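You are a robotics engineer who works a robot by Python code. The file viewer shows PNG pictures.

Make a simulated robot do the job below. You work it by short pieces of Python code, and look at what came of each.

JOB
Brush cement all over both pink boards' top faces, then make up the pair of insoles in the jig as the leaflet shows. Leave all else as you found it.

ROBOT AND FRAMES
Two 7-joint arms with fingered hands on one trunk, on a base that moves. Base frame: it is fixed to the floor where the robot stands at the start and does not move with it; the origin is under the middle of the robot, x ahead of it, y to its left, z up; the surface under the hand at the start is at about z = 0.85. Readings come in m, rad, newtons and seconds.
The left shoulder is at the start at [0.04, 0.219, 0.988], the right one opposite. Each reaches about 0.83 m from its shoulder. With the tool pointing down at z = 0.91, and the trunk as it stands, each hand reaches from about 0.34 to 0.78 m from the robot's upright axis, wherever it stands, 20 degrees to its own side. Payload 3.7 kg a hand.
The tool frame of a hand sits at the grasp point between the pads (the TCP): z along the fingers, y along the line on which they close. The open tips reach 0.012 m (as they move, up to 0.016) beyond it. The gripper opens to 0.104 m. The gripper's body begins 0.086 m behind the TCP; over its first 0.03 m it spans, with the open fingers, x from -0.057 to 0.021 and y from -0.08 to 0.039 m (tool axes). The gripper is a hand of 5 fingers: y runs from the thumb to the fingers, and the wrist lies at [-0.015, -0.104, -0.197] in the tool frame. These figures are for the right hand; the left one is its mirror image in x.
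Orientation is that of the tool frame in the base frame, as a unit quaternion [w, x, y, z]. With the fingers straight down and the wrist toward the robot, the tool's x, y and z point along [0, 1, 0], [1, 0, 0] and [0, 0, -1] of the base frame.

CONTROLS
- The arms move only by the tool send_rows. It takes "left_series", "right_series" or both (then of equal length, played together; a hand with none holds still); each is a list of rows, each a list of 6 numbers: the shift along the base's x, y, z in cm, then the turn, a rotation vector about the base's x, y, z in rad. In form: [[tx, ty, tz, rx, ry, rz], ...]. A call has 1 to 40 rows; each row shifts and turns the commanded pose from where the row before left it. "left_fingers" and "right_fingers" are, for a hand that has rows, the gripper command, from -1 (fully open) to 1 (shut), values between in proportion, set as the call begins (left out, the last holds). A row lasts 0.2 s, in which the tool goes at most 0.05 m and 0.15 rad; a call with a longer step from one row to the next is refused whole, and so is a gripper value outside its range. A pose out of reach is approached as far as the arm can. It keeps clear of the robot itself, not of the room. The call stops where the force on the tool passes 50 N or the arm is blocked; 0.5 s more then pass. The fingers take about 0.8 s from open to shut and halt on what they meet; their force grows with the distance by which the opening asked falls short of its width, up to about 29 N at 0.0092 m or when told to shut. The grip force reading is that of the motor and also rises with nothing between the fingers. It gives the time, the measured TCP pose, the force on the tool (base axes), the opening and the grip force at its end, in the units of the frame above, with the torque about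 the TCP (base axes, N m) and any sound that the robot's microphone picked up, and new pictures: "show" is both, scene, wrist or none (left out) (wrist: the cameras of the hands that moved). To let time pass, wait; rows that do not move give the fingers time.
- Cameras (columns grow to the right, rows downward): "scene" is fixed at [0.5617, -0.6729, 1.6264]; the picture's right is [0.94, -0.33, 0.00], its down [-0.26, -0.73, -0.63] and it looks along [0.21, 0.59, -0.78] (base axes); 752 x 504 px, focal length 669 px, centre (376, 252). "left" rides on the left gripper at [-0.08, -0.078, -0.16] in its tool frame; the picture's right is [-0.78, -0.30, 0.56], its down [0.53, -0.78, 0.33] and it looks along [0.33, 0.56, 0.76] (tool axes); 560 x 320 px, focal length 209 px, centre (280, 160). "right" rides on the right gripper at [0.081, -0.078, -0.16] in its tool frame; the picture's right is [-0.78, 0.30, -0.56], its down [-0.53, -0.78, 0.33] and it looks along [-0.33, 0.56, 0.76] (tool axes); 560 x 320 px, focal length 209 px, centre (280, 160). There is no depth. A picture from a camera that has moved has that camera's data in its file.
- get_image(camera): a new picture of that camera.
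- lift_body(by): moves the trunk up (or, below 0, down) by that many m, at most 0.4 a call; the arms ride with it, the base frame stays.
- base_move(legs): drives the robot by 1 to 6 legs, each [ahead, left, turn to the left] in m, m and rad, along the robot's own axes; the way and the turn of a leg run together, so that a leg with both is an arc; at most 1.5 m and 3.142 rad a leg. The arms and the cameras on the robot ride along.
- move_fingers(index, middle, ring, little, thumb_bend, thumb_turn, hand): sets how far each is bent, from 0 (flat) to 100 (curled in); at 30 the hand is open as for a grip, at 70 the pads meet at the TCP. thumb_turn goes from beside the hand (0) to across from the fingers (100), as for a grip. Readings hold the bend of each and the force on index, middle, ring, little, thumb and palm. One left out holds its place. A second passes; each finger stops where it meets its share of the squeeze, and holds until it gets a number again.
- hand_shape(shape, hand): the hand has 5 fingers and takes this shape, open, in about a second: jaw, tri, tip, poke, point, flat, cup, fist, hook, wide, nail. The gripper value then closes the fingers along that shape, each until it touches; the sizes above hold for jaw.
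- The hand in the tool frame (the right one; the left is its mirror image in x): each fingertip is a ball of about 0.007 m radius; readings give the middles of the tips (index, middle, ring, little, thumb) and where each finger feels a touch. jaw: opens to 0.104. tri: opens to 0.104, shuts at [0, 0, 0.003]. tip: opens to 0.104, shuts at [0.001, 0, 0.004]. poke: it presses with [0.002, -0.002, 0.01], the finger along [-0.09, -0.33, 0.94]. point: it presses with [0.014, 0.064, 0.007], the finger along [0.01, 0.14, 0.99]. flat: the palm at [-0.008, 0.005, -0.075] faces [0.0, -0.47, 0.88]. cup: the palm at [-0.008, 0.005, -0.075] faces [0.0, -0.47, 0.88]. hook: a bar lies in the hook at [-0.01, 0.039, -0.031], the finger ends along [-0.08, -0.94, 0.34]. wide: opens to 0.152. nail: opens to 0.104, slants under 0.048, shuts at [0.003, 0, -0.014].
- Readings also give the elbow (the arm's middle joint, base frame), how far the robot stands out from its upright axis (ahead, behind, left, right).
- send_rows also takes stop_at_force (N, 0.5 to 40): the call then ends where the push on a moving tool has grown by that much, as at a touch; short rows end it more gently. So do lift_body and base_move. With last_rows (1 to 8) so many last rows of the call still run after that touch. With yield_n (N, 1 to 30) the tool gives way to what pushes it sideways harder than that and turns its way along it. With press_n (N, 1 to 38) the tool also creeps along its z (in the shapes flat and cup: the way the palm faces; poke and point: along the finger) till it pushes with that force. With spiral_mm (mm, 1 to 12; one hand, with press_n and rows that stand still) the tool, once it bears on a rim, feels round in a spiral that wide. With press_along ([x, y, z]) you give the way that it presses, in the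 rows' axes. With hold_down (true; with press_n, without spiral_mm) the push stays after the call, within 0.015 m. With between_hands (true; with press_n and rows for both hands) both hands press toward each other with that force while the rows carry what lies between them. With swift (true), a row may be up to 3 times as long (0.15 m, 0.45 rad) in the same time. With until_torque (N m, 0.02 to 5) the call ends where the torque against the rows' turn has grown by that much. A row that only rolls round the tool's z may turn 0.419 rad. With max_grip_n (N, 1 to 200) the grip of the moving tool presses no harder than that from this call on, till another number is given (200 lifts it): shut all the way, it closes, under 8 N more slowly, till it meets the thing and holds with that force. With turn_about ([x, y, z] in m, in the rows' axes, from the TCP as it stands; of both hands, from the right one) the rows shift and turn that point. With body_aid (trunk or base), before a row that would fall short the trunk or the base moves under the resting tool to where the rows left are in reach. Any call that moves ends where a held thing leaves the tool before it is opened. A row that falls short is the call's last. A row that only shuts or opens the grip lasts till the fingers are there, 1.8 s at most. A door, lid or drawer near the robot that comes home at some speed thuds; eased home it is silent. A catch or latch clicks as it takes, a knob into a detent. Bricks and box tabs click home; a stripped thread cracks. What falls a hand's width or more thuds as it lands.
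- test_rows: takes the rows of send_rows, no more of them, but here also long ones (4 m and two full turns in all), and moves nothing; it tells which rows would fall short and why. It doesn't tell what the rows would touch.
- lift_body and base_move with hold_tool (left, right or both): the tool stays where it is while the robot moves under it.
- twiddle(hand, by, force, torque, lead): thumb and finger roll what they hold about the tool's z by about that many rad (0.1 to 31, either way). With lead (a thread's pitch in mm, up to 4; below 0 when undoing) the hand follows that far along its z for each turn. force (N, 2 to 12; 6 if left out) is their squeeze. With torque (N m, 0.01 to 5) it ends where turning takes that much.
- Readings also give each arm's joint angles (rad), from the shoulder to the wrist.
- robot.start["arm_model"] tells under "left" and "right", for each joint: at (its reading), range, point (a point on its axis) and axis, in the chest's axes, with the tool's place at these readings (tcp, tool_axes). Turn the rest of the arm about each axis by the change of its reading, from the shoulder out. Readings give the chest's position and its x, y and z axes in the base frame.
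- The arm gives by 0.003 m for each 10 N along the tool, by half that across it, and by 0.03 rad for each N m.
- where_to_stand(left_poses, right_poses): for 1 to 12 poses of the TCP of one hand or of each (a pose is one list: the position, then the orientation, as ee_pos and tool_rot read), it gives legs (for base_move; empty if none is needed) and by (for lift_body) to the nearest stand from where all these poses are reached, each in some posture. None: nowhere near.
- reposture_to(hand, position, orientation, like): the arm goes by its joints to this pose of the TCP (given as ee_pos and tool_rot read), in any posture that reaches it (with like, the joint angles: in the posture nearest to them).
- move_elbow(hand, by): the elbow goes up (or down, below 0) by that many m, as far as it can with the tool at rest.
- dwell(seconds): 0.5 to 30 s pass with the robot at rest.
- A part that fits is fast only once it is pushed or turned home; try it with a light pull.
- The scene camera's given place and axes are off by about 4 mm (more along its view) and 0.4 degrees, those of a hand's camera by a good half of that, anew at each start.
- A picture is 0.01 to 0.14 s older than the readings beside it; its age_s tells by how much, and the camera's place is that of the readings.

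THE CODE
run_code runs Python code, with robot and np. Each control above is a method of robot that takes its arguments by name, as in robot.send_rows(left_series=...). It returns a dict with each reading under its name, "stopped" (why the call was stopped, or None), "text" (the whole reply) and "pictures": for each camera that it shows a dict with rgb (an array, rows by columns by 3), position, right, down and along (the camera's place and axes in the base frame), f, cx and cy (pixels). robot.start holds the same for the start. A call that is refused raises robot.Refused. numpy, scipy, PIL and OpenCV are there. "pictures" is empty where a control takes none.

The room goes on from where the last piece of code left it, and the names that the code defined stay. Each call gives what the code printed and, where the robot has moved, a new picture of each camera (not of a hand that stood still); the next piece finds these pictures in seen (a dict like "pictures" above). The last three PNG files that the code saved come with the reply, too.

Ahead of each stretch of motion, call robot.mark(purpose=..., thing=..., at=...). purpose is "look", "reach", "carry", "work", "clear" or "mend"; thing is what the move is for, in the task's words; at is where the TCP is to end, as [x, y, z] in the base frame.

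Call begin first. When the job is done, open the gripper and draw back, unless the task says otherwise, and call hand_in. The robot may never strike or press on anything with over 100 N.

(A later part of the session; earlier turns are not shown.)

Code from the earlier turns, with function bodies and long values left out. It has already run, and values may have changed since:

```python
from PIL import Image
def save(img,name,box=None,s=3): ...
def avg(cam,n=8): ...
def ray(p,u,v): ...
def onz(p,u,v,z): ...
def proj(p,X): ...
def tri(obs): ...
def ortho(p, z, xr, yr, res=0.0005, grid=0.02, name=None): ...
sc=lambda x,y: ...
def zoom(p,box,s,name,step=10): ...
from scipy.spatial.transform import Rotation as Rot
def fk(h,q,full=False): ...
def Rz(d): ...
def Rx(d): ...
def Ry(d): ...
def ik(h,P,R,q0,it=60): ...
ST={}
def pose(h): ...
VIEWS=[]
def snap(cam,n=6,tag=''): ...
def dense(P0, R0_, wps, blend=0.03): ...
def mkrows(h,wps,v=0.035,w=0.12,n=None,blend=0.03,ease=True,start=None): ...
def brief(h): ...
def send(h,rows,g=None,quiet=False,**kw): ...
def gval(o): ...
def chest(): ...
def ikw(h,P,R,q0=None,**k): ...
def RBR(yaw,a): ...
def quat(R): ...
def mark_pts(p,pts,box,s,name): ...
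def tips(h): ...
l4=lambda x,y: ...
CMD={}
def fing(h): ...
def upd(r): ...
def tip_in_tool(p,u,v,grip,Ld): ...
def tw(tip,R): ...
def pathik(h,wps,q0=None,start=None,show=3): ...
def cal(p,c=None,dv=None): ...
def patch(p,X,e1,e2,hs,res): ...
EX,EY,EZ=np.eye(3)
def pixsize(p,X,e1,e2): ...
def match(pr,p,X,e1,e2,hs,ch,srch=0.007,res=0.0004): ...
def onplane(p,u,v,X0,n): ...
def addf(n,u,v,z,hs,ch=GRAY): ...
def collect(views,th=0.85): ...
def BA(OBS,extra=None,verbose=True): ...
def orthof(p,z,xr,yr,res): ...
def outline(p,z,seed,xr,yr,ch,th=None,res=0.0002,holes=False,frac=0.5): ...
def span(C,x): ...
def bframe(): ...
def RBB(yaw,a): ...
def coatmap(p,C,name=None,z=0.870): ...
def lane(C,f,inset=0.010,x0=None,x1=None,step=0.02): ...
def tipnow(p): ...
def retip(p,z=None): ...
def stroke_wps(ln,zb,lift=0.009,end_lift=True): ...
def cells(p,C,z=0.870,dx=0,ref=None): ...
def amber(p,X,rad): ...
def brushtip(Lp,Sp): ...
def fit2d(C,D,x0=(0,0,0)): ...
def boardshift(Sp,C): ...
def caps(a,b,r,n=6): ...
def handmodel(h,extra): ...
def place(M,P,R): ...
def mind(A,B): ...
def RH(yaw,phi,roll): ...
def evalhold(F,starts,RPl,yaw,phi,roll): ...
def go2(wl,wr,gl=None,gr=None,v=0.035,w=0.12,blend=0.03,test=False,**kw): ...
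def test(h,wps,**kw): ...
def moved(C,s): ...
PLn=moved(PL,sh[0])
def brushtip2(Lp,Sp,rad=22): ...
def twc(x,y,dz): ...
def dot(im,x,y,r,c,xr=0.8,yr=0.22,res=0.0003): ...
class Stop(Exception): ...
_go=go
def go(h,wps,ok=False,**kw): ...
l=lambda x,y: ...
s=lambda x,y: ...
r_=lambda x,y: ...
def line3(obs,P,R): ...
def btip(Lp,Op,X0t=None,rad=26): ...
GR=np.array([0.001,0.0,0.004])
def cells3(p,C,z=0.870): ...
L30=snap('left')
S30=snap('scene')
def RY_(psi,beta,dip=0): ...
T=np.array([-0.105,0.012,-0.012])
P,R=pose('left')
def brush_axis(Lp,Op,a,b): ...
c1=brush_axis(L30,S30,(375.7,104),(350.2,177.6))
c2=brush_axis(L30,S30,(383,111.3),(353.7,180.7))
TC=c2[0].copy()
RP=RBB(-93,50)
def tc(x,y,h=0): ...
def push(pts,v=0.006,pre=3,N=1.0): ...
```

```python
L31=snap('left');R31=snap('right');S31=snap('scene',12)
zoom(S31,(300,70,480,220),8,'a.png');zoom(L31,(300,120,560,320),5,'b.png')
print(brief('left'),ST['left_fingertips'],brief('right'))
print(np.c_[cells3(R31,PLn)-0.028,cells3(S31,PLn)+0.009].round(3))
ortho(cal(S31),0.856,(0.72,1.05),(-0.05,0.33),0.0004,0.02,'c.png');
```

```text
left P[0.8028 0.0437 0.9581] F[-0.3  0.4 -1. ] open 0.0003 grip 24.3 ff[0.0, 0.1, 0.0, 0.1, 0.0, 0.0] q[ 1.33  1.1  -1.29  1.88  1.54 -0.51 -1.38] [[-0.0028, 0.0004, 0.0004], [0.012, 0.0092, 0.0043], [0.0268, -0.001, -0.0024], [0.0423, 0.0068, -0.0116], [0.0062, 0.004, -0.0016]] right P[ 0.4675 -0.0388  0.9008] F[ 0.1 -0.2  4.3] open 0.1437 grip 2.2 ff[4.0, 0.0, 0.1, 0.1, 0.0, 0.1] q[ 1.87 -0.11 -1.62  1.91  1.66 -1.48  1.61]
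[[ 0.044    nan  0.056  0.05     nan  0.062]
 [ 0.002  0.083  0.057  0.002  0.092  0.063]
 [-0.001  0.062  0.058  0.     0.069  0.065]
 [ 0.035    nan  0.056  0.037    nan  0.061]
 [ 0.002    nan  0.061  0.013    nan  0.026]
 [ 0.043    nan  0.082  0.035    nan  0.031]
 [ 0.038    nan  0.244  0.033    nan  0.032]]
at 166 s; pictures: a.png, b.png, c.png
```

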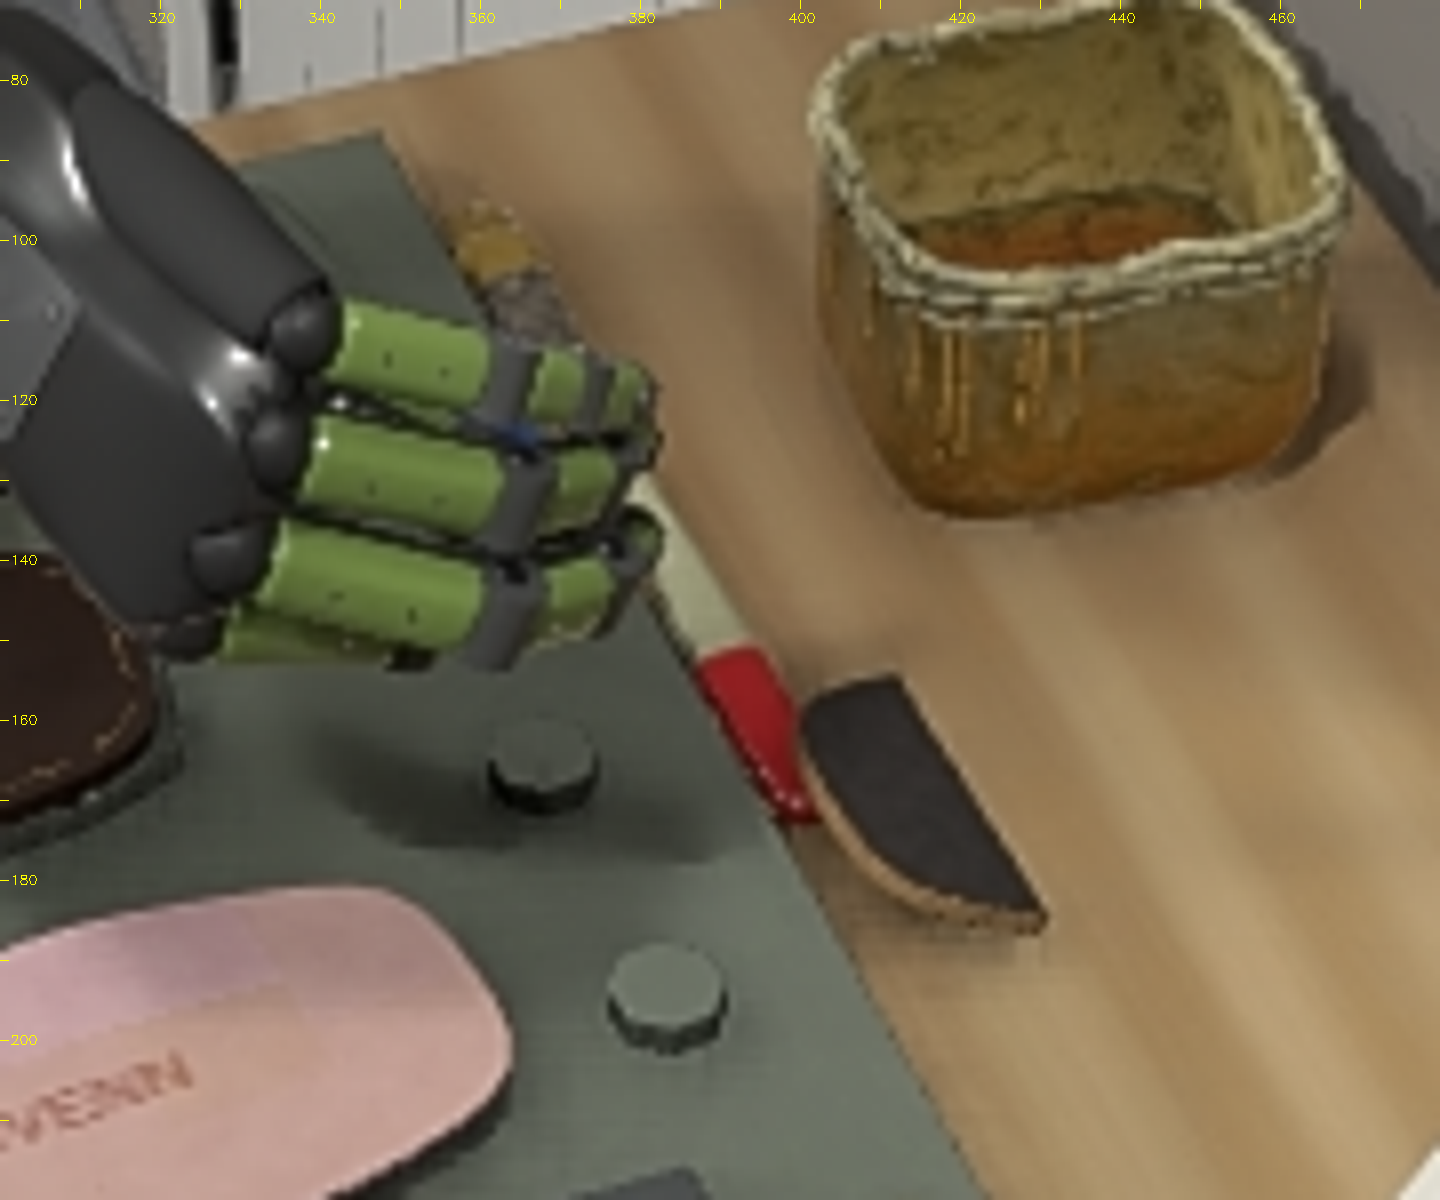

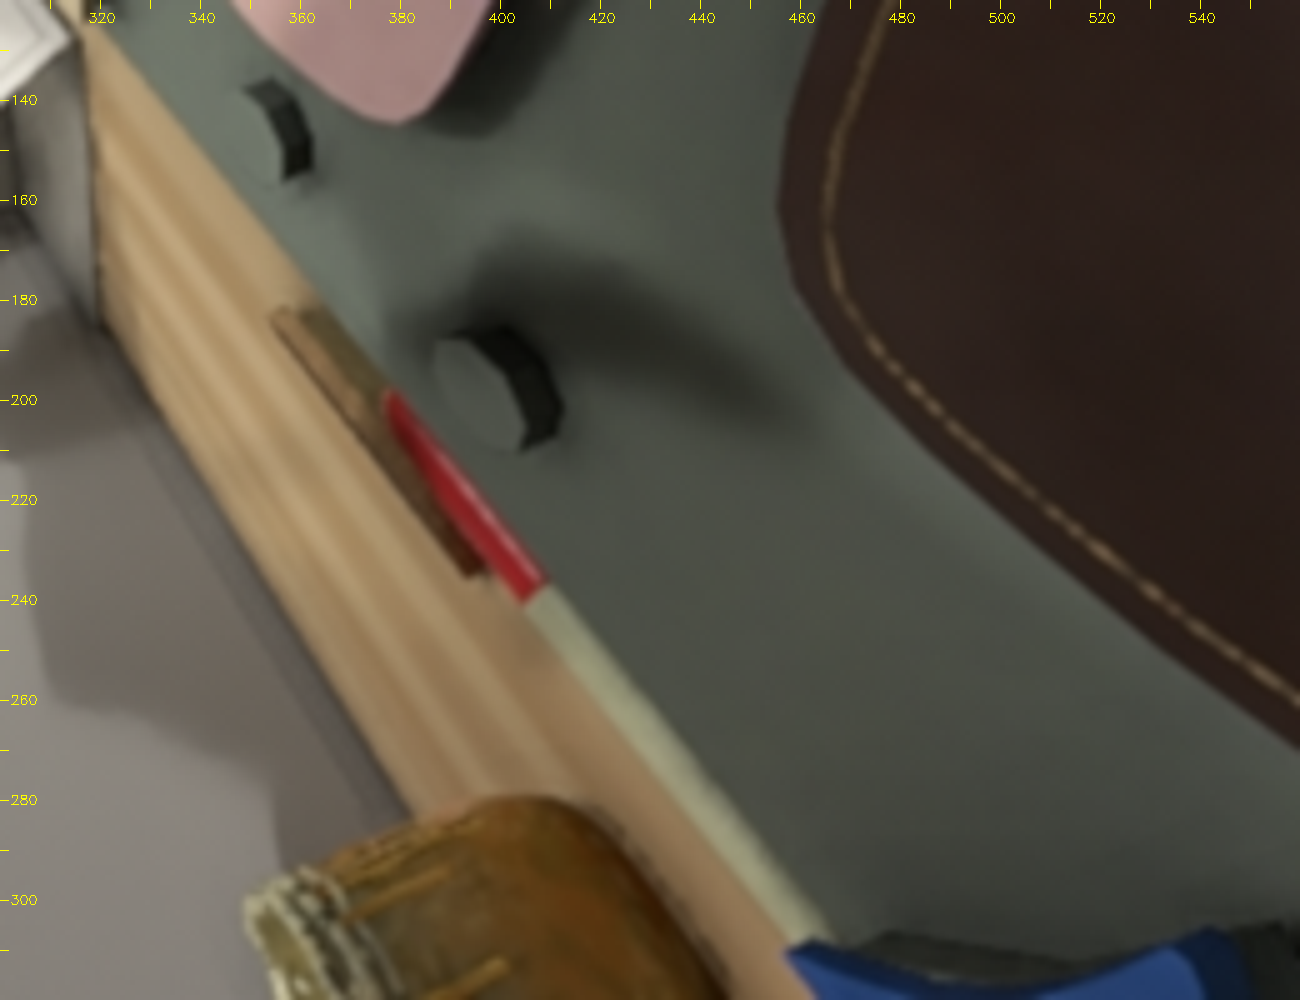

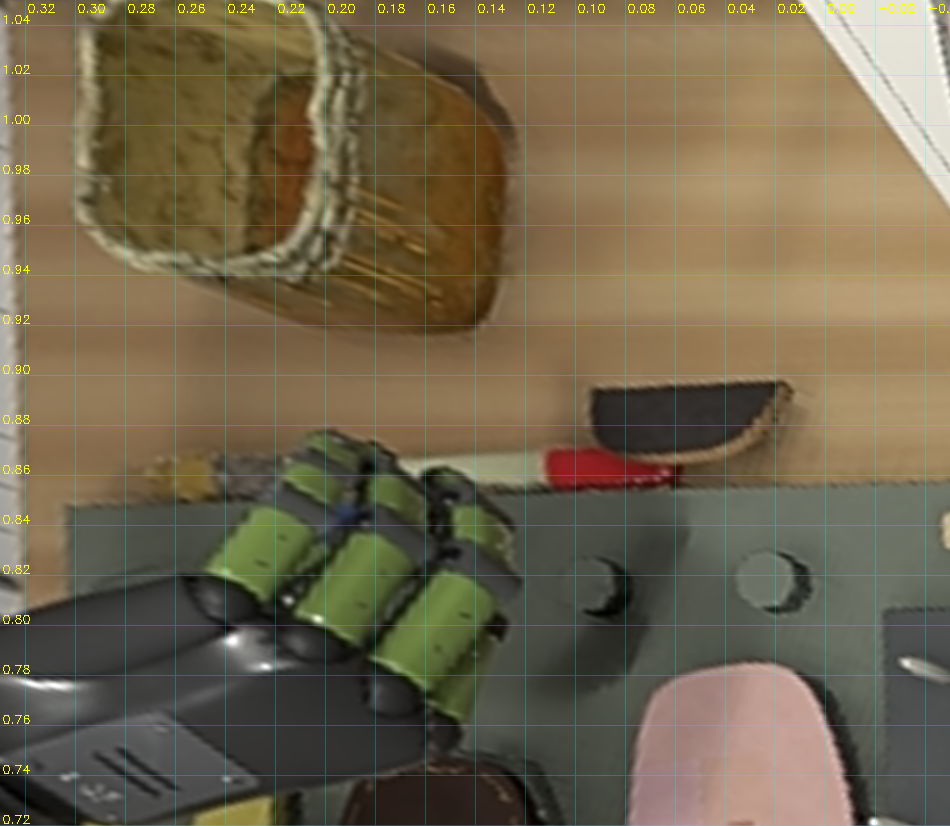

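```python
import inspect
S=snap('scene',6); Lp=snap('left',6); Rp=snap('right',6)
save(S,'s.png') if False else None
Image.fromarray(np.clip(S['rgb'],0,255).astype(np.uint8)).resize((1504,1008),Image.BICUBIC).save('s.png')
Image.fromarray(np.clip(Lp['rgb'],0,255).astype(np.uint8)).resize((1400,800),Image.BICUBIC).save('l.png')
Image.fromarray(np.clip(Rp['rgb'],0,255).astype(np.uint8)).resize((1400,800),Image.BICUBIC).save('r.png')
print(brief('left'));print(brief('right'))
print(ST.keys())
```

```text
left P[0.8028 0.0437 0.9581] F[-0.3  0.4 -1. ] open 0.0003 grip 24.3 ff[0.0, 0.1, 0.0, 0.1, 0.0, 0.0] q[ 1.33  1.1  -1.29  1.88  1.54 -0.51 -1.38]
right P[ 0.4675 -0.0388  0.9008] F[ 0.1 -0.2  4.3] open 0.1437 grip 2.2 ff[4.0, 0.0, 0.1, 0.1, 0.0, 0.1] q[ 1.87 -0.11 -1.62  1.91  1.66 -1.48  1.61]
dict_keys(['stopped', 'clock', 'left_ee_pos', 'left_tool_rot', 'left_wrist_force', 'left_ft_torque', 'left_opening', 'left_grasp_force', 'left_shape', 'left_bend', 'left_finger forces', 'left_fingertips', 'left_joint angles', 'left_elbow', 'right_ee_pos', 'right_tool_rot', 'right_wrist_force', 'right_ft_torque', 'right_opening', 'right_grasp_force', 'right_shape', 'right_bend', 'right_finger forces', 'right_fingertips', 'right_joint angles', 'right_elbow', 'trunk travel left (down, up)', 'robot x, y, heading', 'stands out', 'chest position', 'chest axes', 'arm_model', "left joints allow a turn about the tool's z of", 'left_touch', 'stopped in row 6 (left hand)', 'left_mean force', 'right_mean force', 'stopped in row 2 (left hand)', 'right_touch', "right joints allow a turn about the tool's z of", 'right_still pressing with', 'stopped in row 1 (left hand)', 'stopped in row 5 (left hand)', 'stopped in row 10 (left hand)'])
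at 166 s; pictures: s.png, l.png, r.png
```

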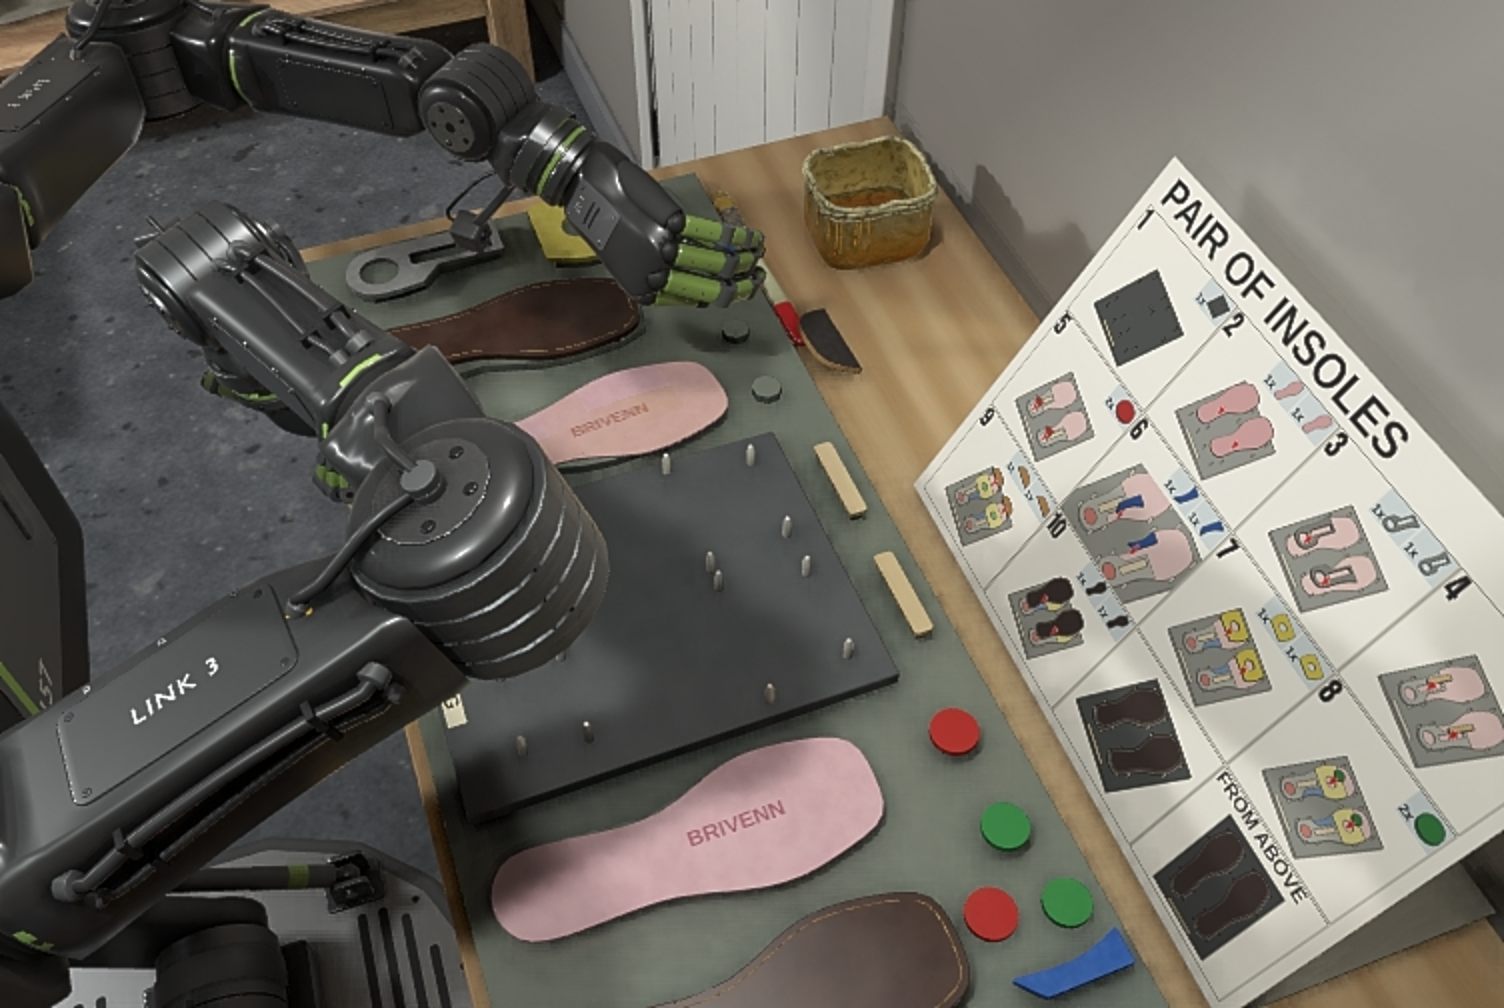

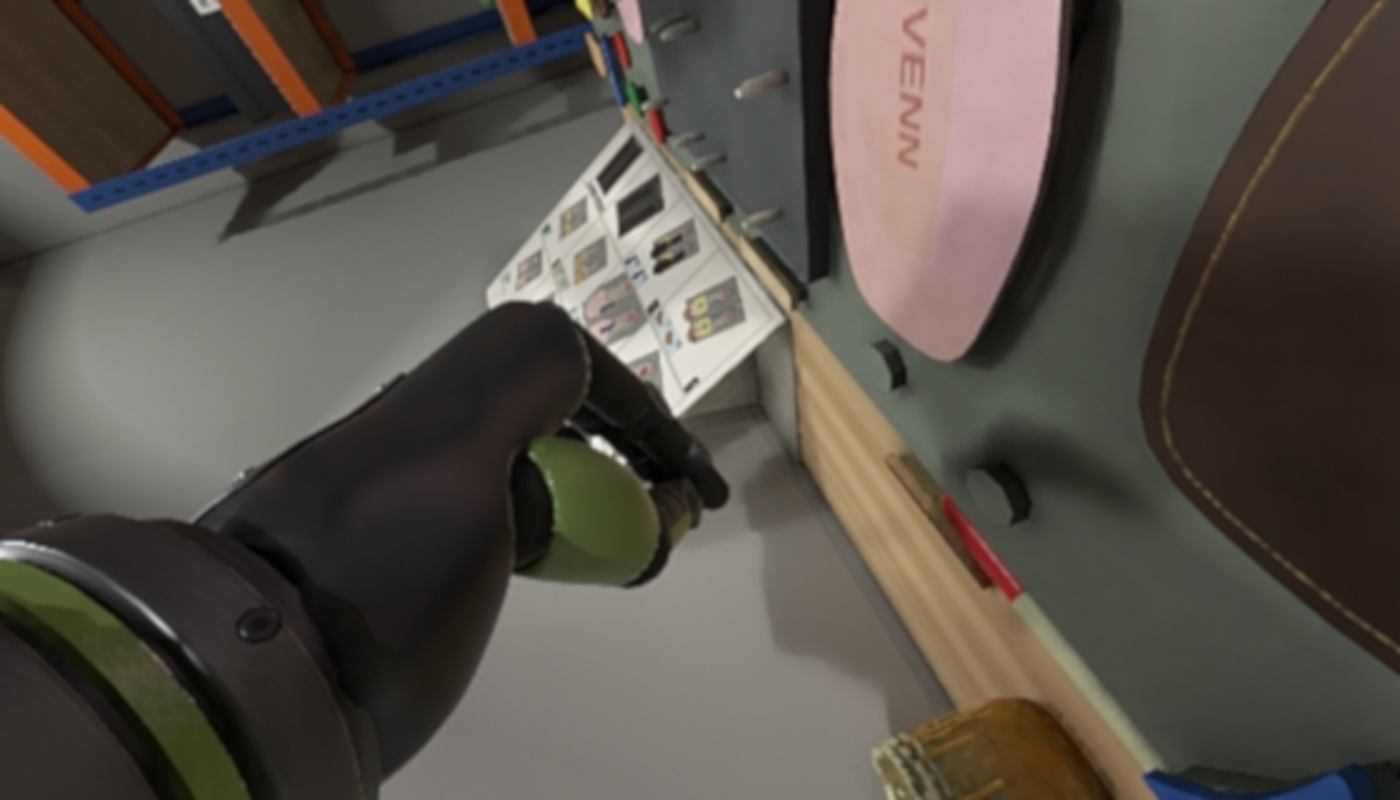

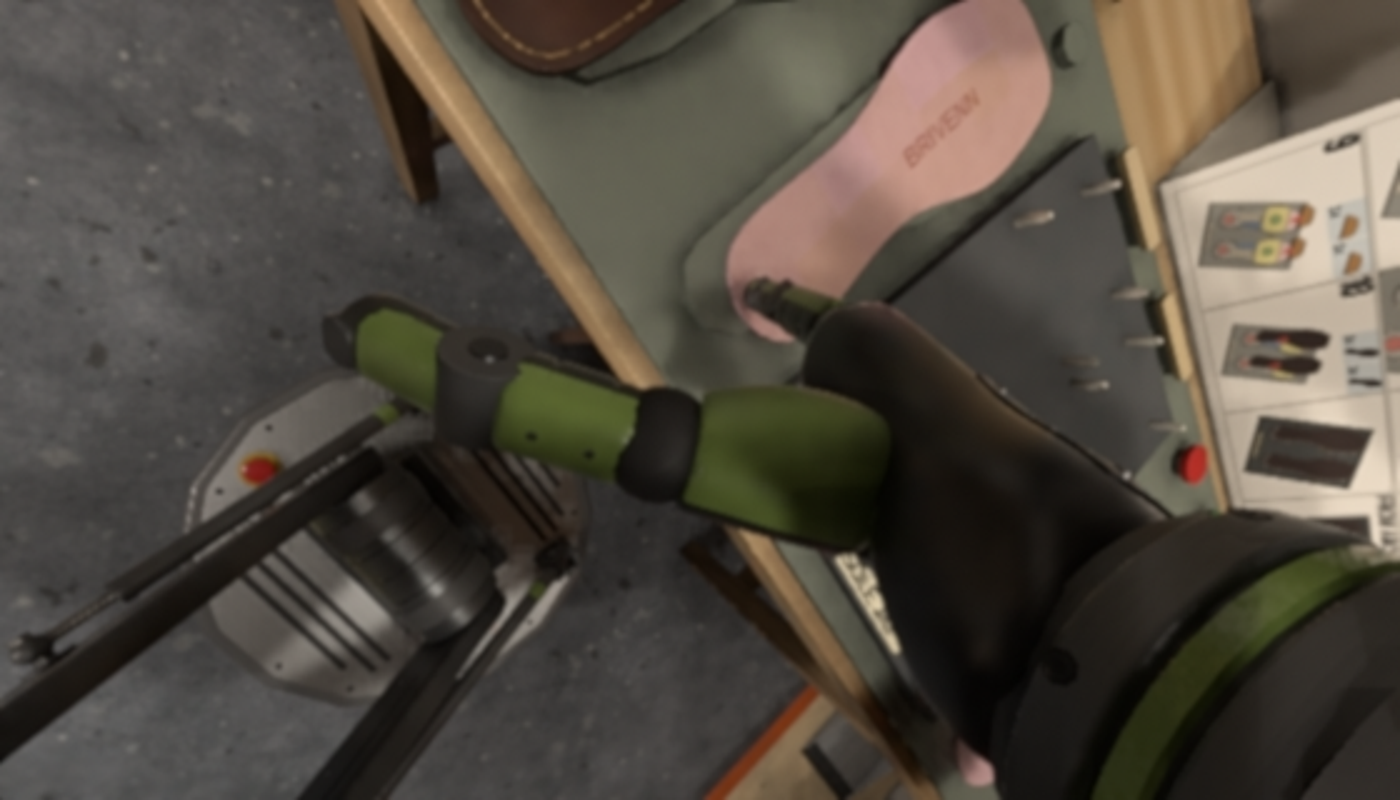

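```python
zoom(S,(335,80,475,200),8,'z.png')
ortho(cal(S),0.857,(0.78,1.03),(-0.03,0.31),0.0003,0.02,'o.png')
zoom(Lp,(340,150,500,320),6,'z2.png')
print(np.round(tips('right'),4)); print(ST['right_fingertips'], ST['right_bend'])
print(ST['left_fingertips'], ST['left_bend'])
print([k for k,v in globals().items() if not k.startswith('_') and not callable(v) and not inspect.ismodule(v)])
print([(v['id'],v['cam'],v['tag'],np.round(v.get('tcp',np.zeros(3)),3).tolist()) for v in VIEWS])
```

```text
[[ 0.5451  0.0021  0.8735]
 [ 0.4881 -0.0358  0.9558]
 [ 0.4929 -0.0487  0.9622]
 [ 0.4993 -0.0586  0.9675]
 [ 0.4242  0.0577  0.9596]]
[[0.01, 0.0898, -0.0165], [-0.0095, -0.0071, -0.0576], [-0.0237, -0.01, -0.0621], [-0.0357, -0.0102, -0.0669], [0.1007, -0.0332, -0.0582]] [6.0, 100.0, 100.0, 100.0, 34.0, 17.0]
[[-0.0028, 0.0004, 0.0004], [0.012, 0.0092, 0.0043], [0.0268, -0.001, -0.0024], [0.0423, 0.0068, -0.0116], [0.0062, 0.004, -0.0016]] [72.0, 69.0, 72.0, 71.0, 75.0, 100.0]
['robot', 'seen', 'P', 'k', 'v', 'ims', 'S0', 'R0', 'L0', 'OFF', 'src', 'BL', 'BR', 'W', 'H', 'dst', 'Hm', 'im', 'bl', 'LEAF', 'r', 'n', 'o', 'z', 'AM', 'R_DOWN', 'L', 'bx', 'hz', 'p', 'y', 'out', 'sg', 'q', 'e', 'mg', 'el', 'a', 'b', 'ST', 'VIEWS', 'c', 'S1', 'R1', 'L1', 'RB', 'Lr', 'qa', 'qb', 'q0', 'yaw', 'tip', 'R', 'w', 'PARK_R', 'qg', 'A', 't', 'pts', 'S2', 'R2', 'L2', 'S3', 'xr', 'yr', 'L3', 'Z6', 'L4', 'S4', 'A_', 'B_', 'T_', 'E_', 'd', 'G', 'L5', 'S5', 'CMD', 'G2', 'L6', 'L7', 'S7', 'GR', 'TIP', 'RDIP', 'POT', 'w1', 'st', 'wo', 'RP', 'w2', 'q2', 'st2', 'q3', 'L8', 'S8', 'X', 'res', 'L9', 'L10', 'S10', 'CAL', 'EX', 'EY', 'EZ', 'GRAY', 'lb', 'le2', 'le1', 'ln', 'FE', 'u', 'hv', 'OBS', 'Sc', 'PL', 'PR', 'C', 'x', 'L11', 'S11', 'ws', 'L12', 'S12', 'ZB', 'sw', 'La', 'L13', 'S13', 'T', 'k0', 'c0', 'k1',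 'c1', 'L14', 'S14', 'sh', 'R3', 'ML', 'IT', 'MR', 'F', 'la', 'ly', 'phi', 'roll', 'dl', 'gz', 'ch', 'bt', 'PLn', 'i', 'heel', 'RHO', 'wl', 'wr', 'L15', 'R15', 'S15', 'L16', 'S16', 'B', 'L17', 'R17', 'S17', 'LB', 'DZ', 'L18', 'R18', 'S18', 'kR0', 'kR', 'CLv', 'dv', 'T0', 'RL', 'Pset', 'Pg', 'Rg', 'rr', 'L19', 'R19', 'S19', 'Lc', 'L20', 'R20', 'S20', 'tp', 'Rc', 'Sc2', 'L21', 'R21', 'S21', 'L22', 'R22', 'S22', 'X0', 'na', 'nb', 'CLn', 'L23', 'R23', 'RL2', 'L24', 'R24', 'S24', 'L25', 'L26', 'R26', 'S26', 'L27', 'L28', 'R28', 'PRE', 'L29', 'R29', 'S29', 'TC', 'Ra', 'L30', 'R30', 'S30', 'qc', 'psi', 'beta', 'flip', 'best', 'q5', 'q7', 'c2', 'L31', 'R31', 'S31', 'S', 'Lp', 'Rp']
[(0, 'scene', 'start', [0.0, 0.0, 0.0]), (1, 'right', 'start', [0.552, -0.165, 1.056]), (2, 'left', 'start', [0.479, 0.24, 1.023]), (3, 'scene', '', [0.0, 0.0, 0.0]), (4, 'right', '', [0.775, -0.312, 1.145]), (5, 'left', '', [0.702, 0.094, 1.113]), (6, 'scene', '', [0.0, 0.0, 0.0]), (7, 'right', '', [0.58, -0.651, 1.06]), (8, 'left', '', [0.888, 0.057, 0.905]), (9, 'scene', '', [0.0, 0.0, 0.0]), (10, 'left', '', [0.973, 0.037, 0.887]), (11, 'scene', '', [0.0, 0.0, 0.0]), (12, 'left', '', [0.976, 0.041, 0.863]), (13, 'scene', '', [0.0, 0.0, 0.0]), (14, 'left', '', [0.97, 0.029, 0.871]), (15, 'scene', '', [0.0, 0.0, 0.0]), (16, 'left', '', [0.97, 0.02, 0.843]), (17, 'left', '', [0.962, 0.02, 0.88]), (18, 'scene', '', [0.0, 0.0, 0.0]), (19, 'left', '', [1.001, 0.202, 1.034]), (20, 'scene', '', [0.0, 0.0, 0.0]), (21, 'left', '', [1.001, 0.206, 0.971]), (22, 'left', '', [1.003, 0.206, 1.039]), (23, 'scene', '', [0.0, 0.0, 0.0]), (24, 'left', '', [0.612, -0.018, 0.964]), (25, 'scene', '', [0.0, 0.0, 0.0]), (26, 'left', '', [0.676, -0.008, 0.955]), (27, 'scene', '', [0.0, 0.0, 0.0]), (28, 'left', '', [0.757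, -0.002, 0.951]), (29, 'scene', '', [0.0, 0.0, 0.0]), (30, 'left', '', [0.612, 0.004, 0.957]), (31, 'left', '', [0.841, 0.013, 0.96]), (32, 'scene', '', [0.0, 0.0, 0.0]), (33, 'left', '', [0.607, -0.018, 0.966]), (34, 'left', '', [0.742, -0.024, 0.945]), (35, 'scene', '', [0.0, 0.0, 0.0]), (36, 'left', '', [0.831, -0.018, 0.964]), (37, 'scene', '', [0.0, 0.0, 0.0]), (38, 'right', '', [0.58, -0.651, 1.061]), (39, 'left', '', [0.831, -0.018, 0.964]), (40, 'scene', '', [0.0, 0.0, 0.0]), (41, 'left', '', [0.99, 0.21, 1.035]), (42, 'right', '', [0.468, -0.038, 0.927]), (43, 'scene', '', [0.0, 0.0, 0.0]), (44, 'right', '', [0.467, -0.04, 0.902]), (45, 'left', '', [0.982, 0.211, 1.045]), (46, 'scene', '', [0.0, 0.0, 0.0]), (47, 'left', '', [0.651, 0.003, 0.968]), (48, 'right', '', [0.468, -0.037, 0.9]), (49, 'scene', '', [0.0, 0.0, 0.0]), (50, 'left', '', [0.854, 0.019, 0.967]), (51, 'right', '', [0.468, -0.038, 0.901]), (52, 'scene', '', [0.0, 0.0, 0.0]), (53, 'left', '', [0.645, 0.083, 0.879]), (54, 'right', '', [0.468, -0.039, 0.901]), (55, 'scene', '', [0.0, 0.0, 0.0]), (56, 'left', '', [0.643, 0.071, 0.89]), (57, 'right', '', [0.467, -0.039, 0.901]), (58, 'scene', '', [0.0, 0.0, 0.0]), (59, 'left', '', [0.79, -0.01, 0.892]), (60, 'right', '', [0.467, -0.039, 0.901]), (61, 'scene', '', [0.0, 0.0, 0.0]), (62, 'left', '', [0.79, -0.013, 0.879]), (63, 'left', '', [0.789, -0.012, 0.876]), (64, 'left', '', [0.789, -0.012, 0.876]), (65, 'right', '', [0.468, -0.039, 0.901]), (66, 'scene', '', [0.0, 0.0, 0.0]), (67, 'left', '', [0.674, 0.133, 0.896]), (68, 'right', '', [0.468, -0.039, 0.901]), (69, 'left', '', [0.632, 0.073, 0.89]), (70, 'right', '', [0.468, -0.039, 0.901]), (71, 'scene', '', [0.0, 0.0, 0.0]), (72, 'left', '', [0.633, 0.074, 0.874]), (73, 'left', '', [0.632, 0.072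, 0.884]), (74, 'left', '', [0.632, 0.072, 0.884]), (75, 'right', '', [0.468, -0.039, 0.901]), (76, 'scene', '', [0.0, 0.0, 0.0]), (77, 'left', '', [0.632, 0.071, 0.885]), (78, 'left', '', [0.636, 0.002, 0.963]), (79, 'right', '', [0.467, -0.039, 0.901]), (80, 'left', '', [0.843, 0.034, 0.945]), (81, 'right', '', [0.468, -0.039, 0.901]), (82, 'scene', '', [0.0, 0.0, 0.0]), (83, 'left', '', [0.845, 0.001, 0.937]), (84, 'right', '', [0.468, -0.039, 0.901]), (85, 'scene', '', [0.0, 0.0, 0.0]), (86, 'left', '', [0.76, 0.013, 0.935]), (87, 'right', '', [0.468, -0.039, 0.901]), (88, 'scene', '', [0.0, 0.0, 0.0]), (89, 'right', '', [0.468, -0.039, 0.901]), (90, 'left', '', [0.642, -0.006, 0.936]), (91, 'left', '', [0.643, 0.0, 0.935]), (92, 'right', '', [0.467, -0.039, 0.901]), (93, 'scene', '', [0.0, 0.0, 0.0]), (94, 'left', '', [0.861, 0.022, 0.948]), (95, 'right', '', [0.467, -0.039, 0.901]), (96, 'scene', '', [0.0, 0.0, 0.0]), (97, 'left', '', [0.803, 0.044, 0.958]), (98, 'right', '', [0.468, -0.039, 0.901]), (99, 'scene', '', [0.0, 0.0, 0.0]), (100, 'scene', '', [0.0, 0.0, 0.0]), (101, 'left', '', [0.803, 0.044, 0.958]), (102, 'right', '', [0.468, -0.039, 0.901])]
at 166 s; pictures: z.png, o.png, z2.png
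```

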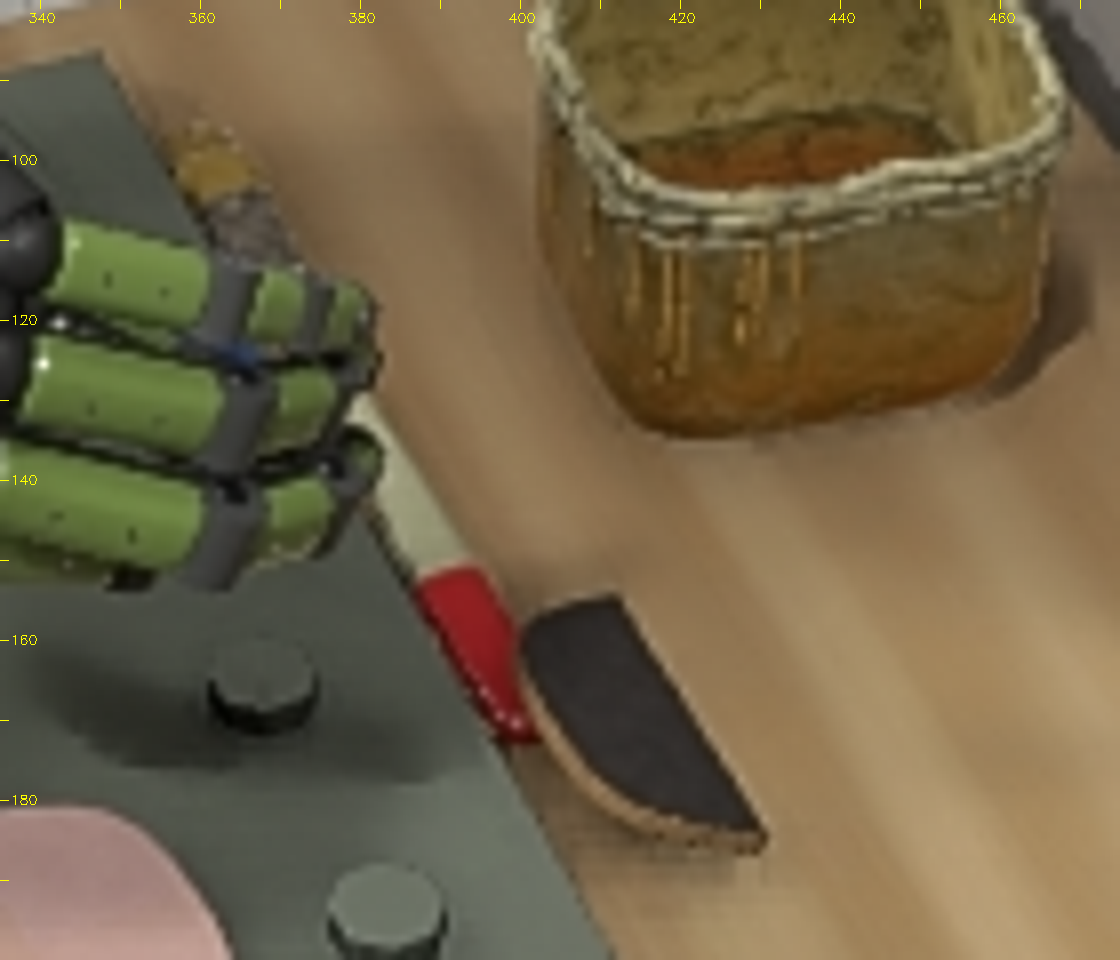

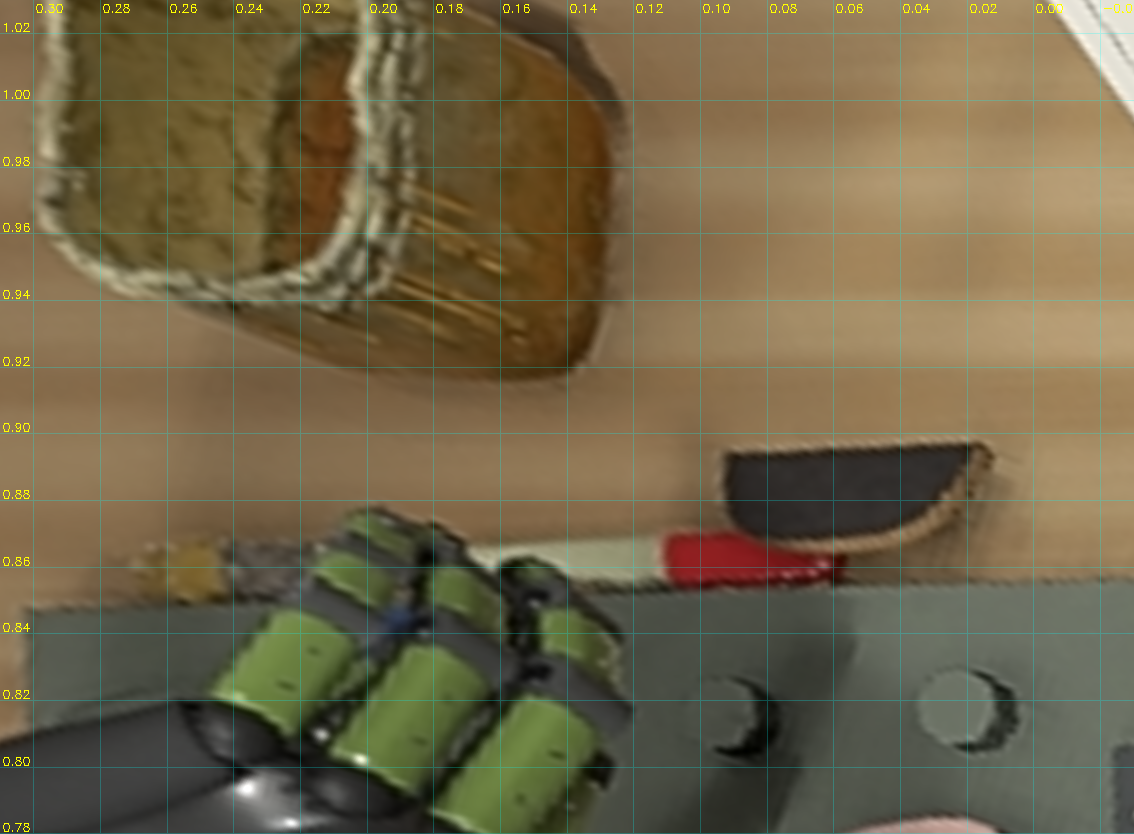

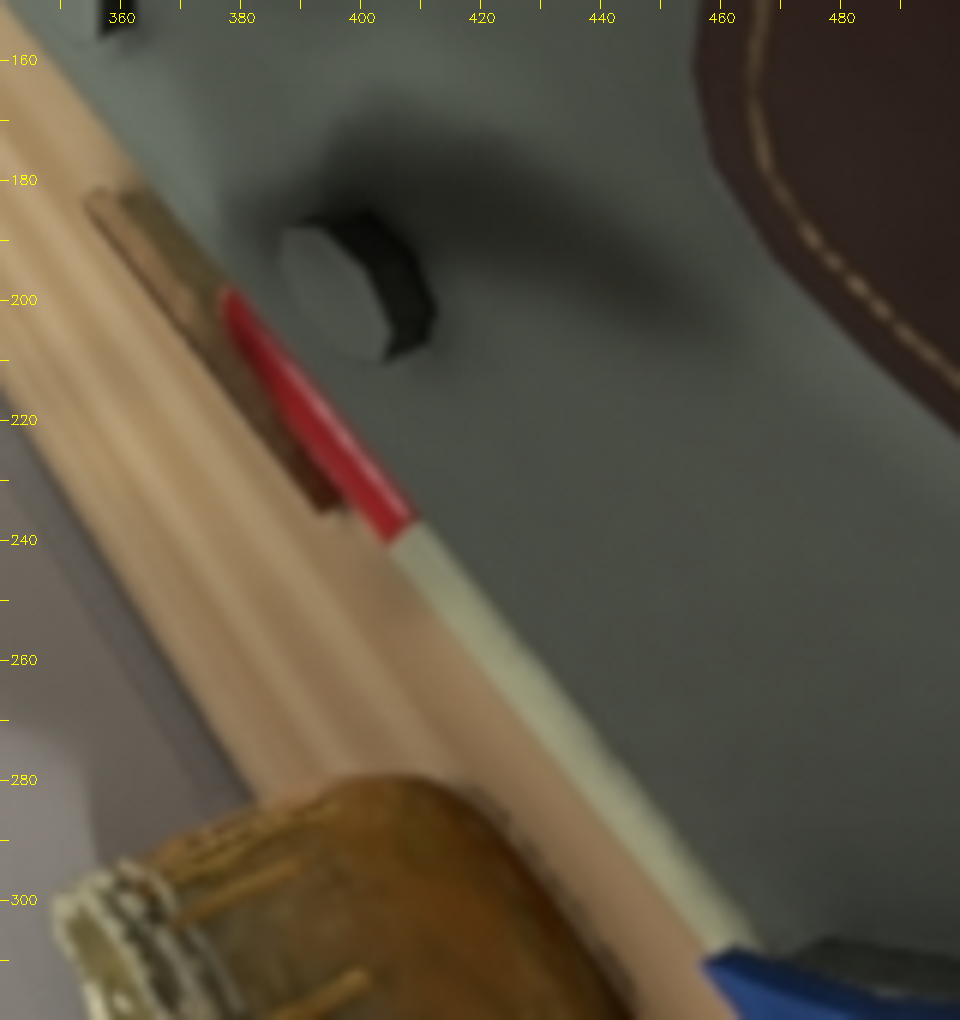

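```python
def big(p,box,s):
    im=Image.fromarray(np.clip(p['rgb'],0,255).astype(np.uint8)).crop(box); return np.array(im.resize((int(im.width*s),int(im.height*s)),Image.BICUBIC))
def ctr(p,X,w,h):
    u,v=proj(cal(p),np.array(X)); u=int(np.clip(u,w,p['rgb'].shape[1]-w)); v=int(np.clip(v,h,p['rgb'].shape[0]-h)); return (u-w,v-h,u+w,v+h)
a=big(VIEWS[18],ctr(VIEWS[18],(0.95,0.02,0.92),70,70),5)
b=big(VIEWS[20],ctr(VIEWS[20],(0.98,0.2,1.0),70,70),5)
c=big(VIEWS[29],ctr(VIEWS[29],(0.73,0.0,0.95),70,70),5)
d=big(VIEWS[32],ctr(VIEWS[32],(0.81,0.0,0.95),70,70),5)
Image.fromarray(np.vstack([np.hstack([a,b]),np.hstack([c,d])])).save('a.png')
a=big(VIEWS[16],(140,100,420,320),2.5);b=big(VIEWS[17],(140,100,420,320),2.5);c=big(VIEWS[30],(140,100,420,320),2.5);d=big(VIEWS[47],(140,100,420,320),2.5)
Image.fromarray(np.vstack([np.hstack([a,b]),np.hstack([c,d])])).save('b.png')
print({k:(v if not isinstance(v,str) else v[:80]) for k,v in VIEWS[16].items() if k not in('rgb','raw')})
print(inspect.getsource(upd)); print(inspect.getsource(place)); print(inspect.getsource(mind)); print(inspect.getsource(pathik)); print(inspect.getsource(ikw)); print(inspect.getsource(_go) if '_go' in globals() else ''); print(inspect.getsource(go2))
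```

```text
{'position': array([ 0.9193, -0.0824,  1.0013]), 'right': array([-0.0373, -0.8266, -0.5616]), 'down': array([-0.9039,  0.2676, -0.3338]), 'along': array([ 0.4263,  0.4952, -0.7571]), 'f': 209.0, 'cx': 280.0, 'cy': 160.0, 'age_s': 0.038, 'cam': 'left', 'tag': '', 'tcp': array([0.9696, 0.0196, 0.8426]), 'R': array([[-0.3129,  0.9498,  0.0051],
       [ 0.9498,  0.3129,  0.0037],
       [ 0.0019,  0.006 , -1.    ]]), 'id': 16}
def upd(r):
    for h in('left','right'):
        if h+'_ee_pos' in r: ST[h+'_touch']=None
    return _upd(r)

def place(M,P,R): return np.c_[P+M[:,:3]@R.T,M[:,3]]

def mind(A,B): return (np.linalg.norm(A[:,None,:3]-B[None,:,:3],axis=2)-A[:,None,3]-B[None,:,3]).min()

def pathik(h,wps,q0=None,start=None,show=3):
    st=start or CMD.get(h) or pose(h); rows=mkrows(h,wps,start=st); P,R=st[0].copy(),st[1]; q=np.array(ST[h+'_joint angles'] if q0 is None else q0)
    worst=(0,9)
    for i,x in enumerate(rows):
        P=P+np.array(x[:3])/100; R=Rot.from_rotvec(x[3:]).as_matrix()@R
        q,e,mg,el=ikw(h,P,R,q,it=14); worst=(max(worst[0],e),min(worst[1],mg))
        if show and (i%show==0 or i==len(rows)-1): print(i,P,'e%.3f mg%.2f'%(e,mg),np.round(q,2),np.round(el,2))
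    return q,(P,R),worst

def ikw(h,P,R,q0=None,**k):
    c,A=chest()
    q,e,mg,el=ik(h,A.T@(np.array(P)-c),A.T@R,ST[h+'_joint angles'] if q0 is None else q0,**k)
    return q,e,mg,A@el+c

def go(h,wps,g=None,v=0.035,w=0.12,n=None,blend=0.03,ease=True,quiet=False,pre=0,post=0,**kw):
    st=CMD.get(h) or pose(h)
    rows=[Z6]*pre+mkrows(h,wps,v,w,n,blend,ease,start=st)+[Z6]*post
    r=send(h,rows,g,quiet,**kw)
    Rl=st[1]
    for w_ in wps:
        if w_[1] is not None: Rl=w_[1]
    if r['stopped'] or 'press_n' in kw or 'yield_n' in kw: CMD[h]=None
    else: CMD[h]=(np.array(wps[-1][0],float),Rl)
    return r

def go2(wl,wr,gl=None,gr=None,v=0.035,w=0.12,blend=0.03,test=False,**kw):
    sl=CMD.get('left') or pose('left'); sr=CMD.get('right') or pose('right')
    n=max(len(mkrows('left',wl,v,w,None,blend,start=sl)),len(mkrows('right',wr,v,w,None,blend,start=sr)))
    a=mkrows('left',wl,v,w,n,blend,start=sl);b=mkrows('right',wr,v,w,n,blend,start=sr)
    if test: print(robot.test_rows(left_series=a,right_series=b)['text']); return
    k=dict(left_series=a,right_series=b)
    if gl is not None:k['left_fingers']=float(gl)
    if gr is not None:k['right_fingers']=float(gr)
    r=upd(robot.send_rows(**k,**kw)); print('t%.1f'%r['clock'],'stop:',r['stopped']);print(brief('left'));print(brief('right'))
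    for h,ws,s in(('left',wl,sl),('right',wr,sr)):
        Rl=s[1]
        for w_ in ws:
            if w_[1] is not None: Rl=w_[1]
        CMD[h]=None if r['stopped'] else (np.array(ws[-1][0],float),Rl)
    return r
at 166 s; pictures: a.png, b.png
```

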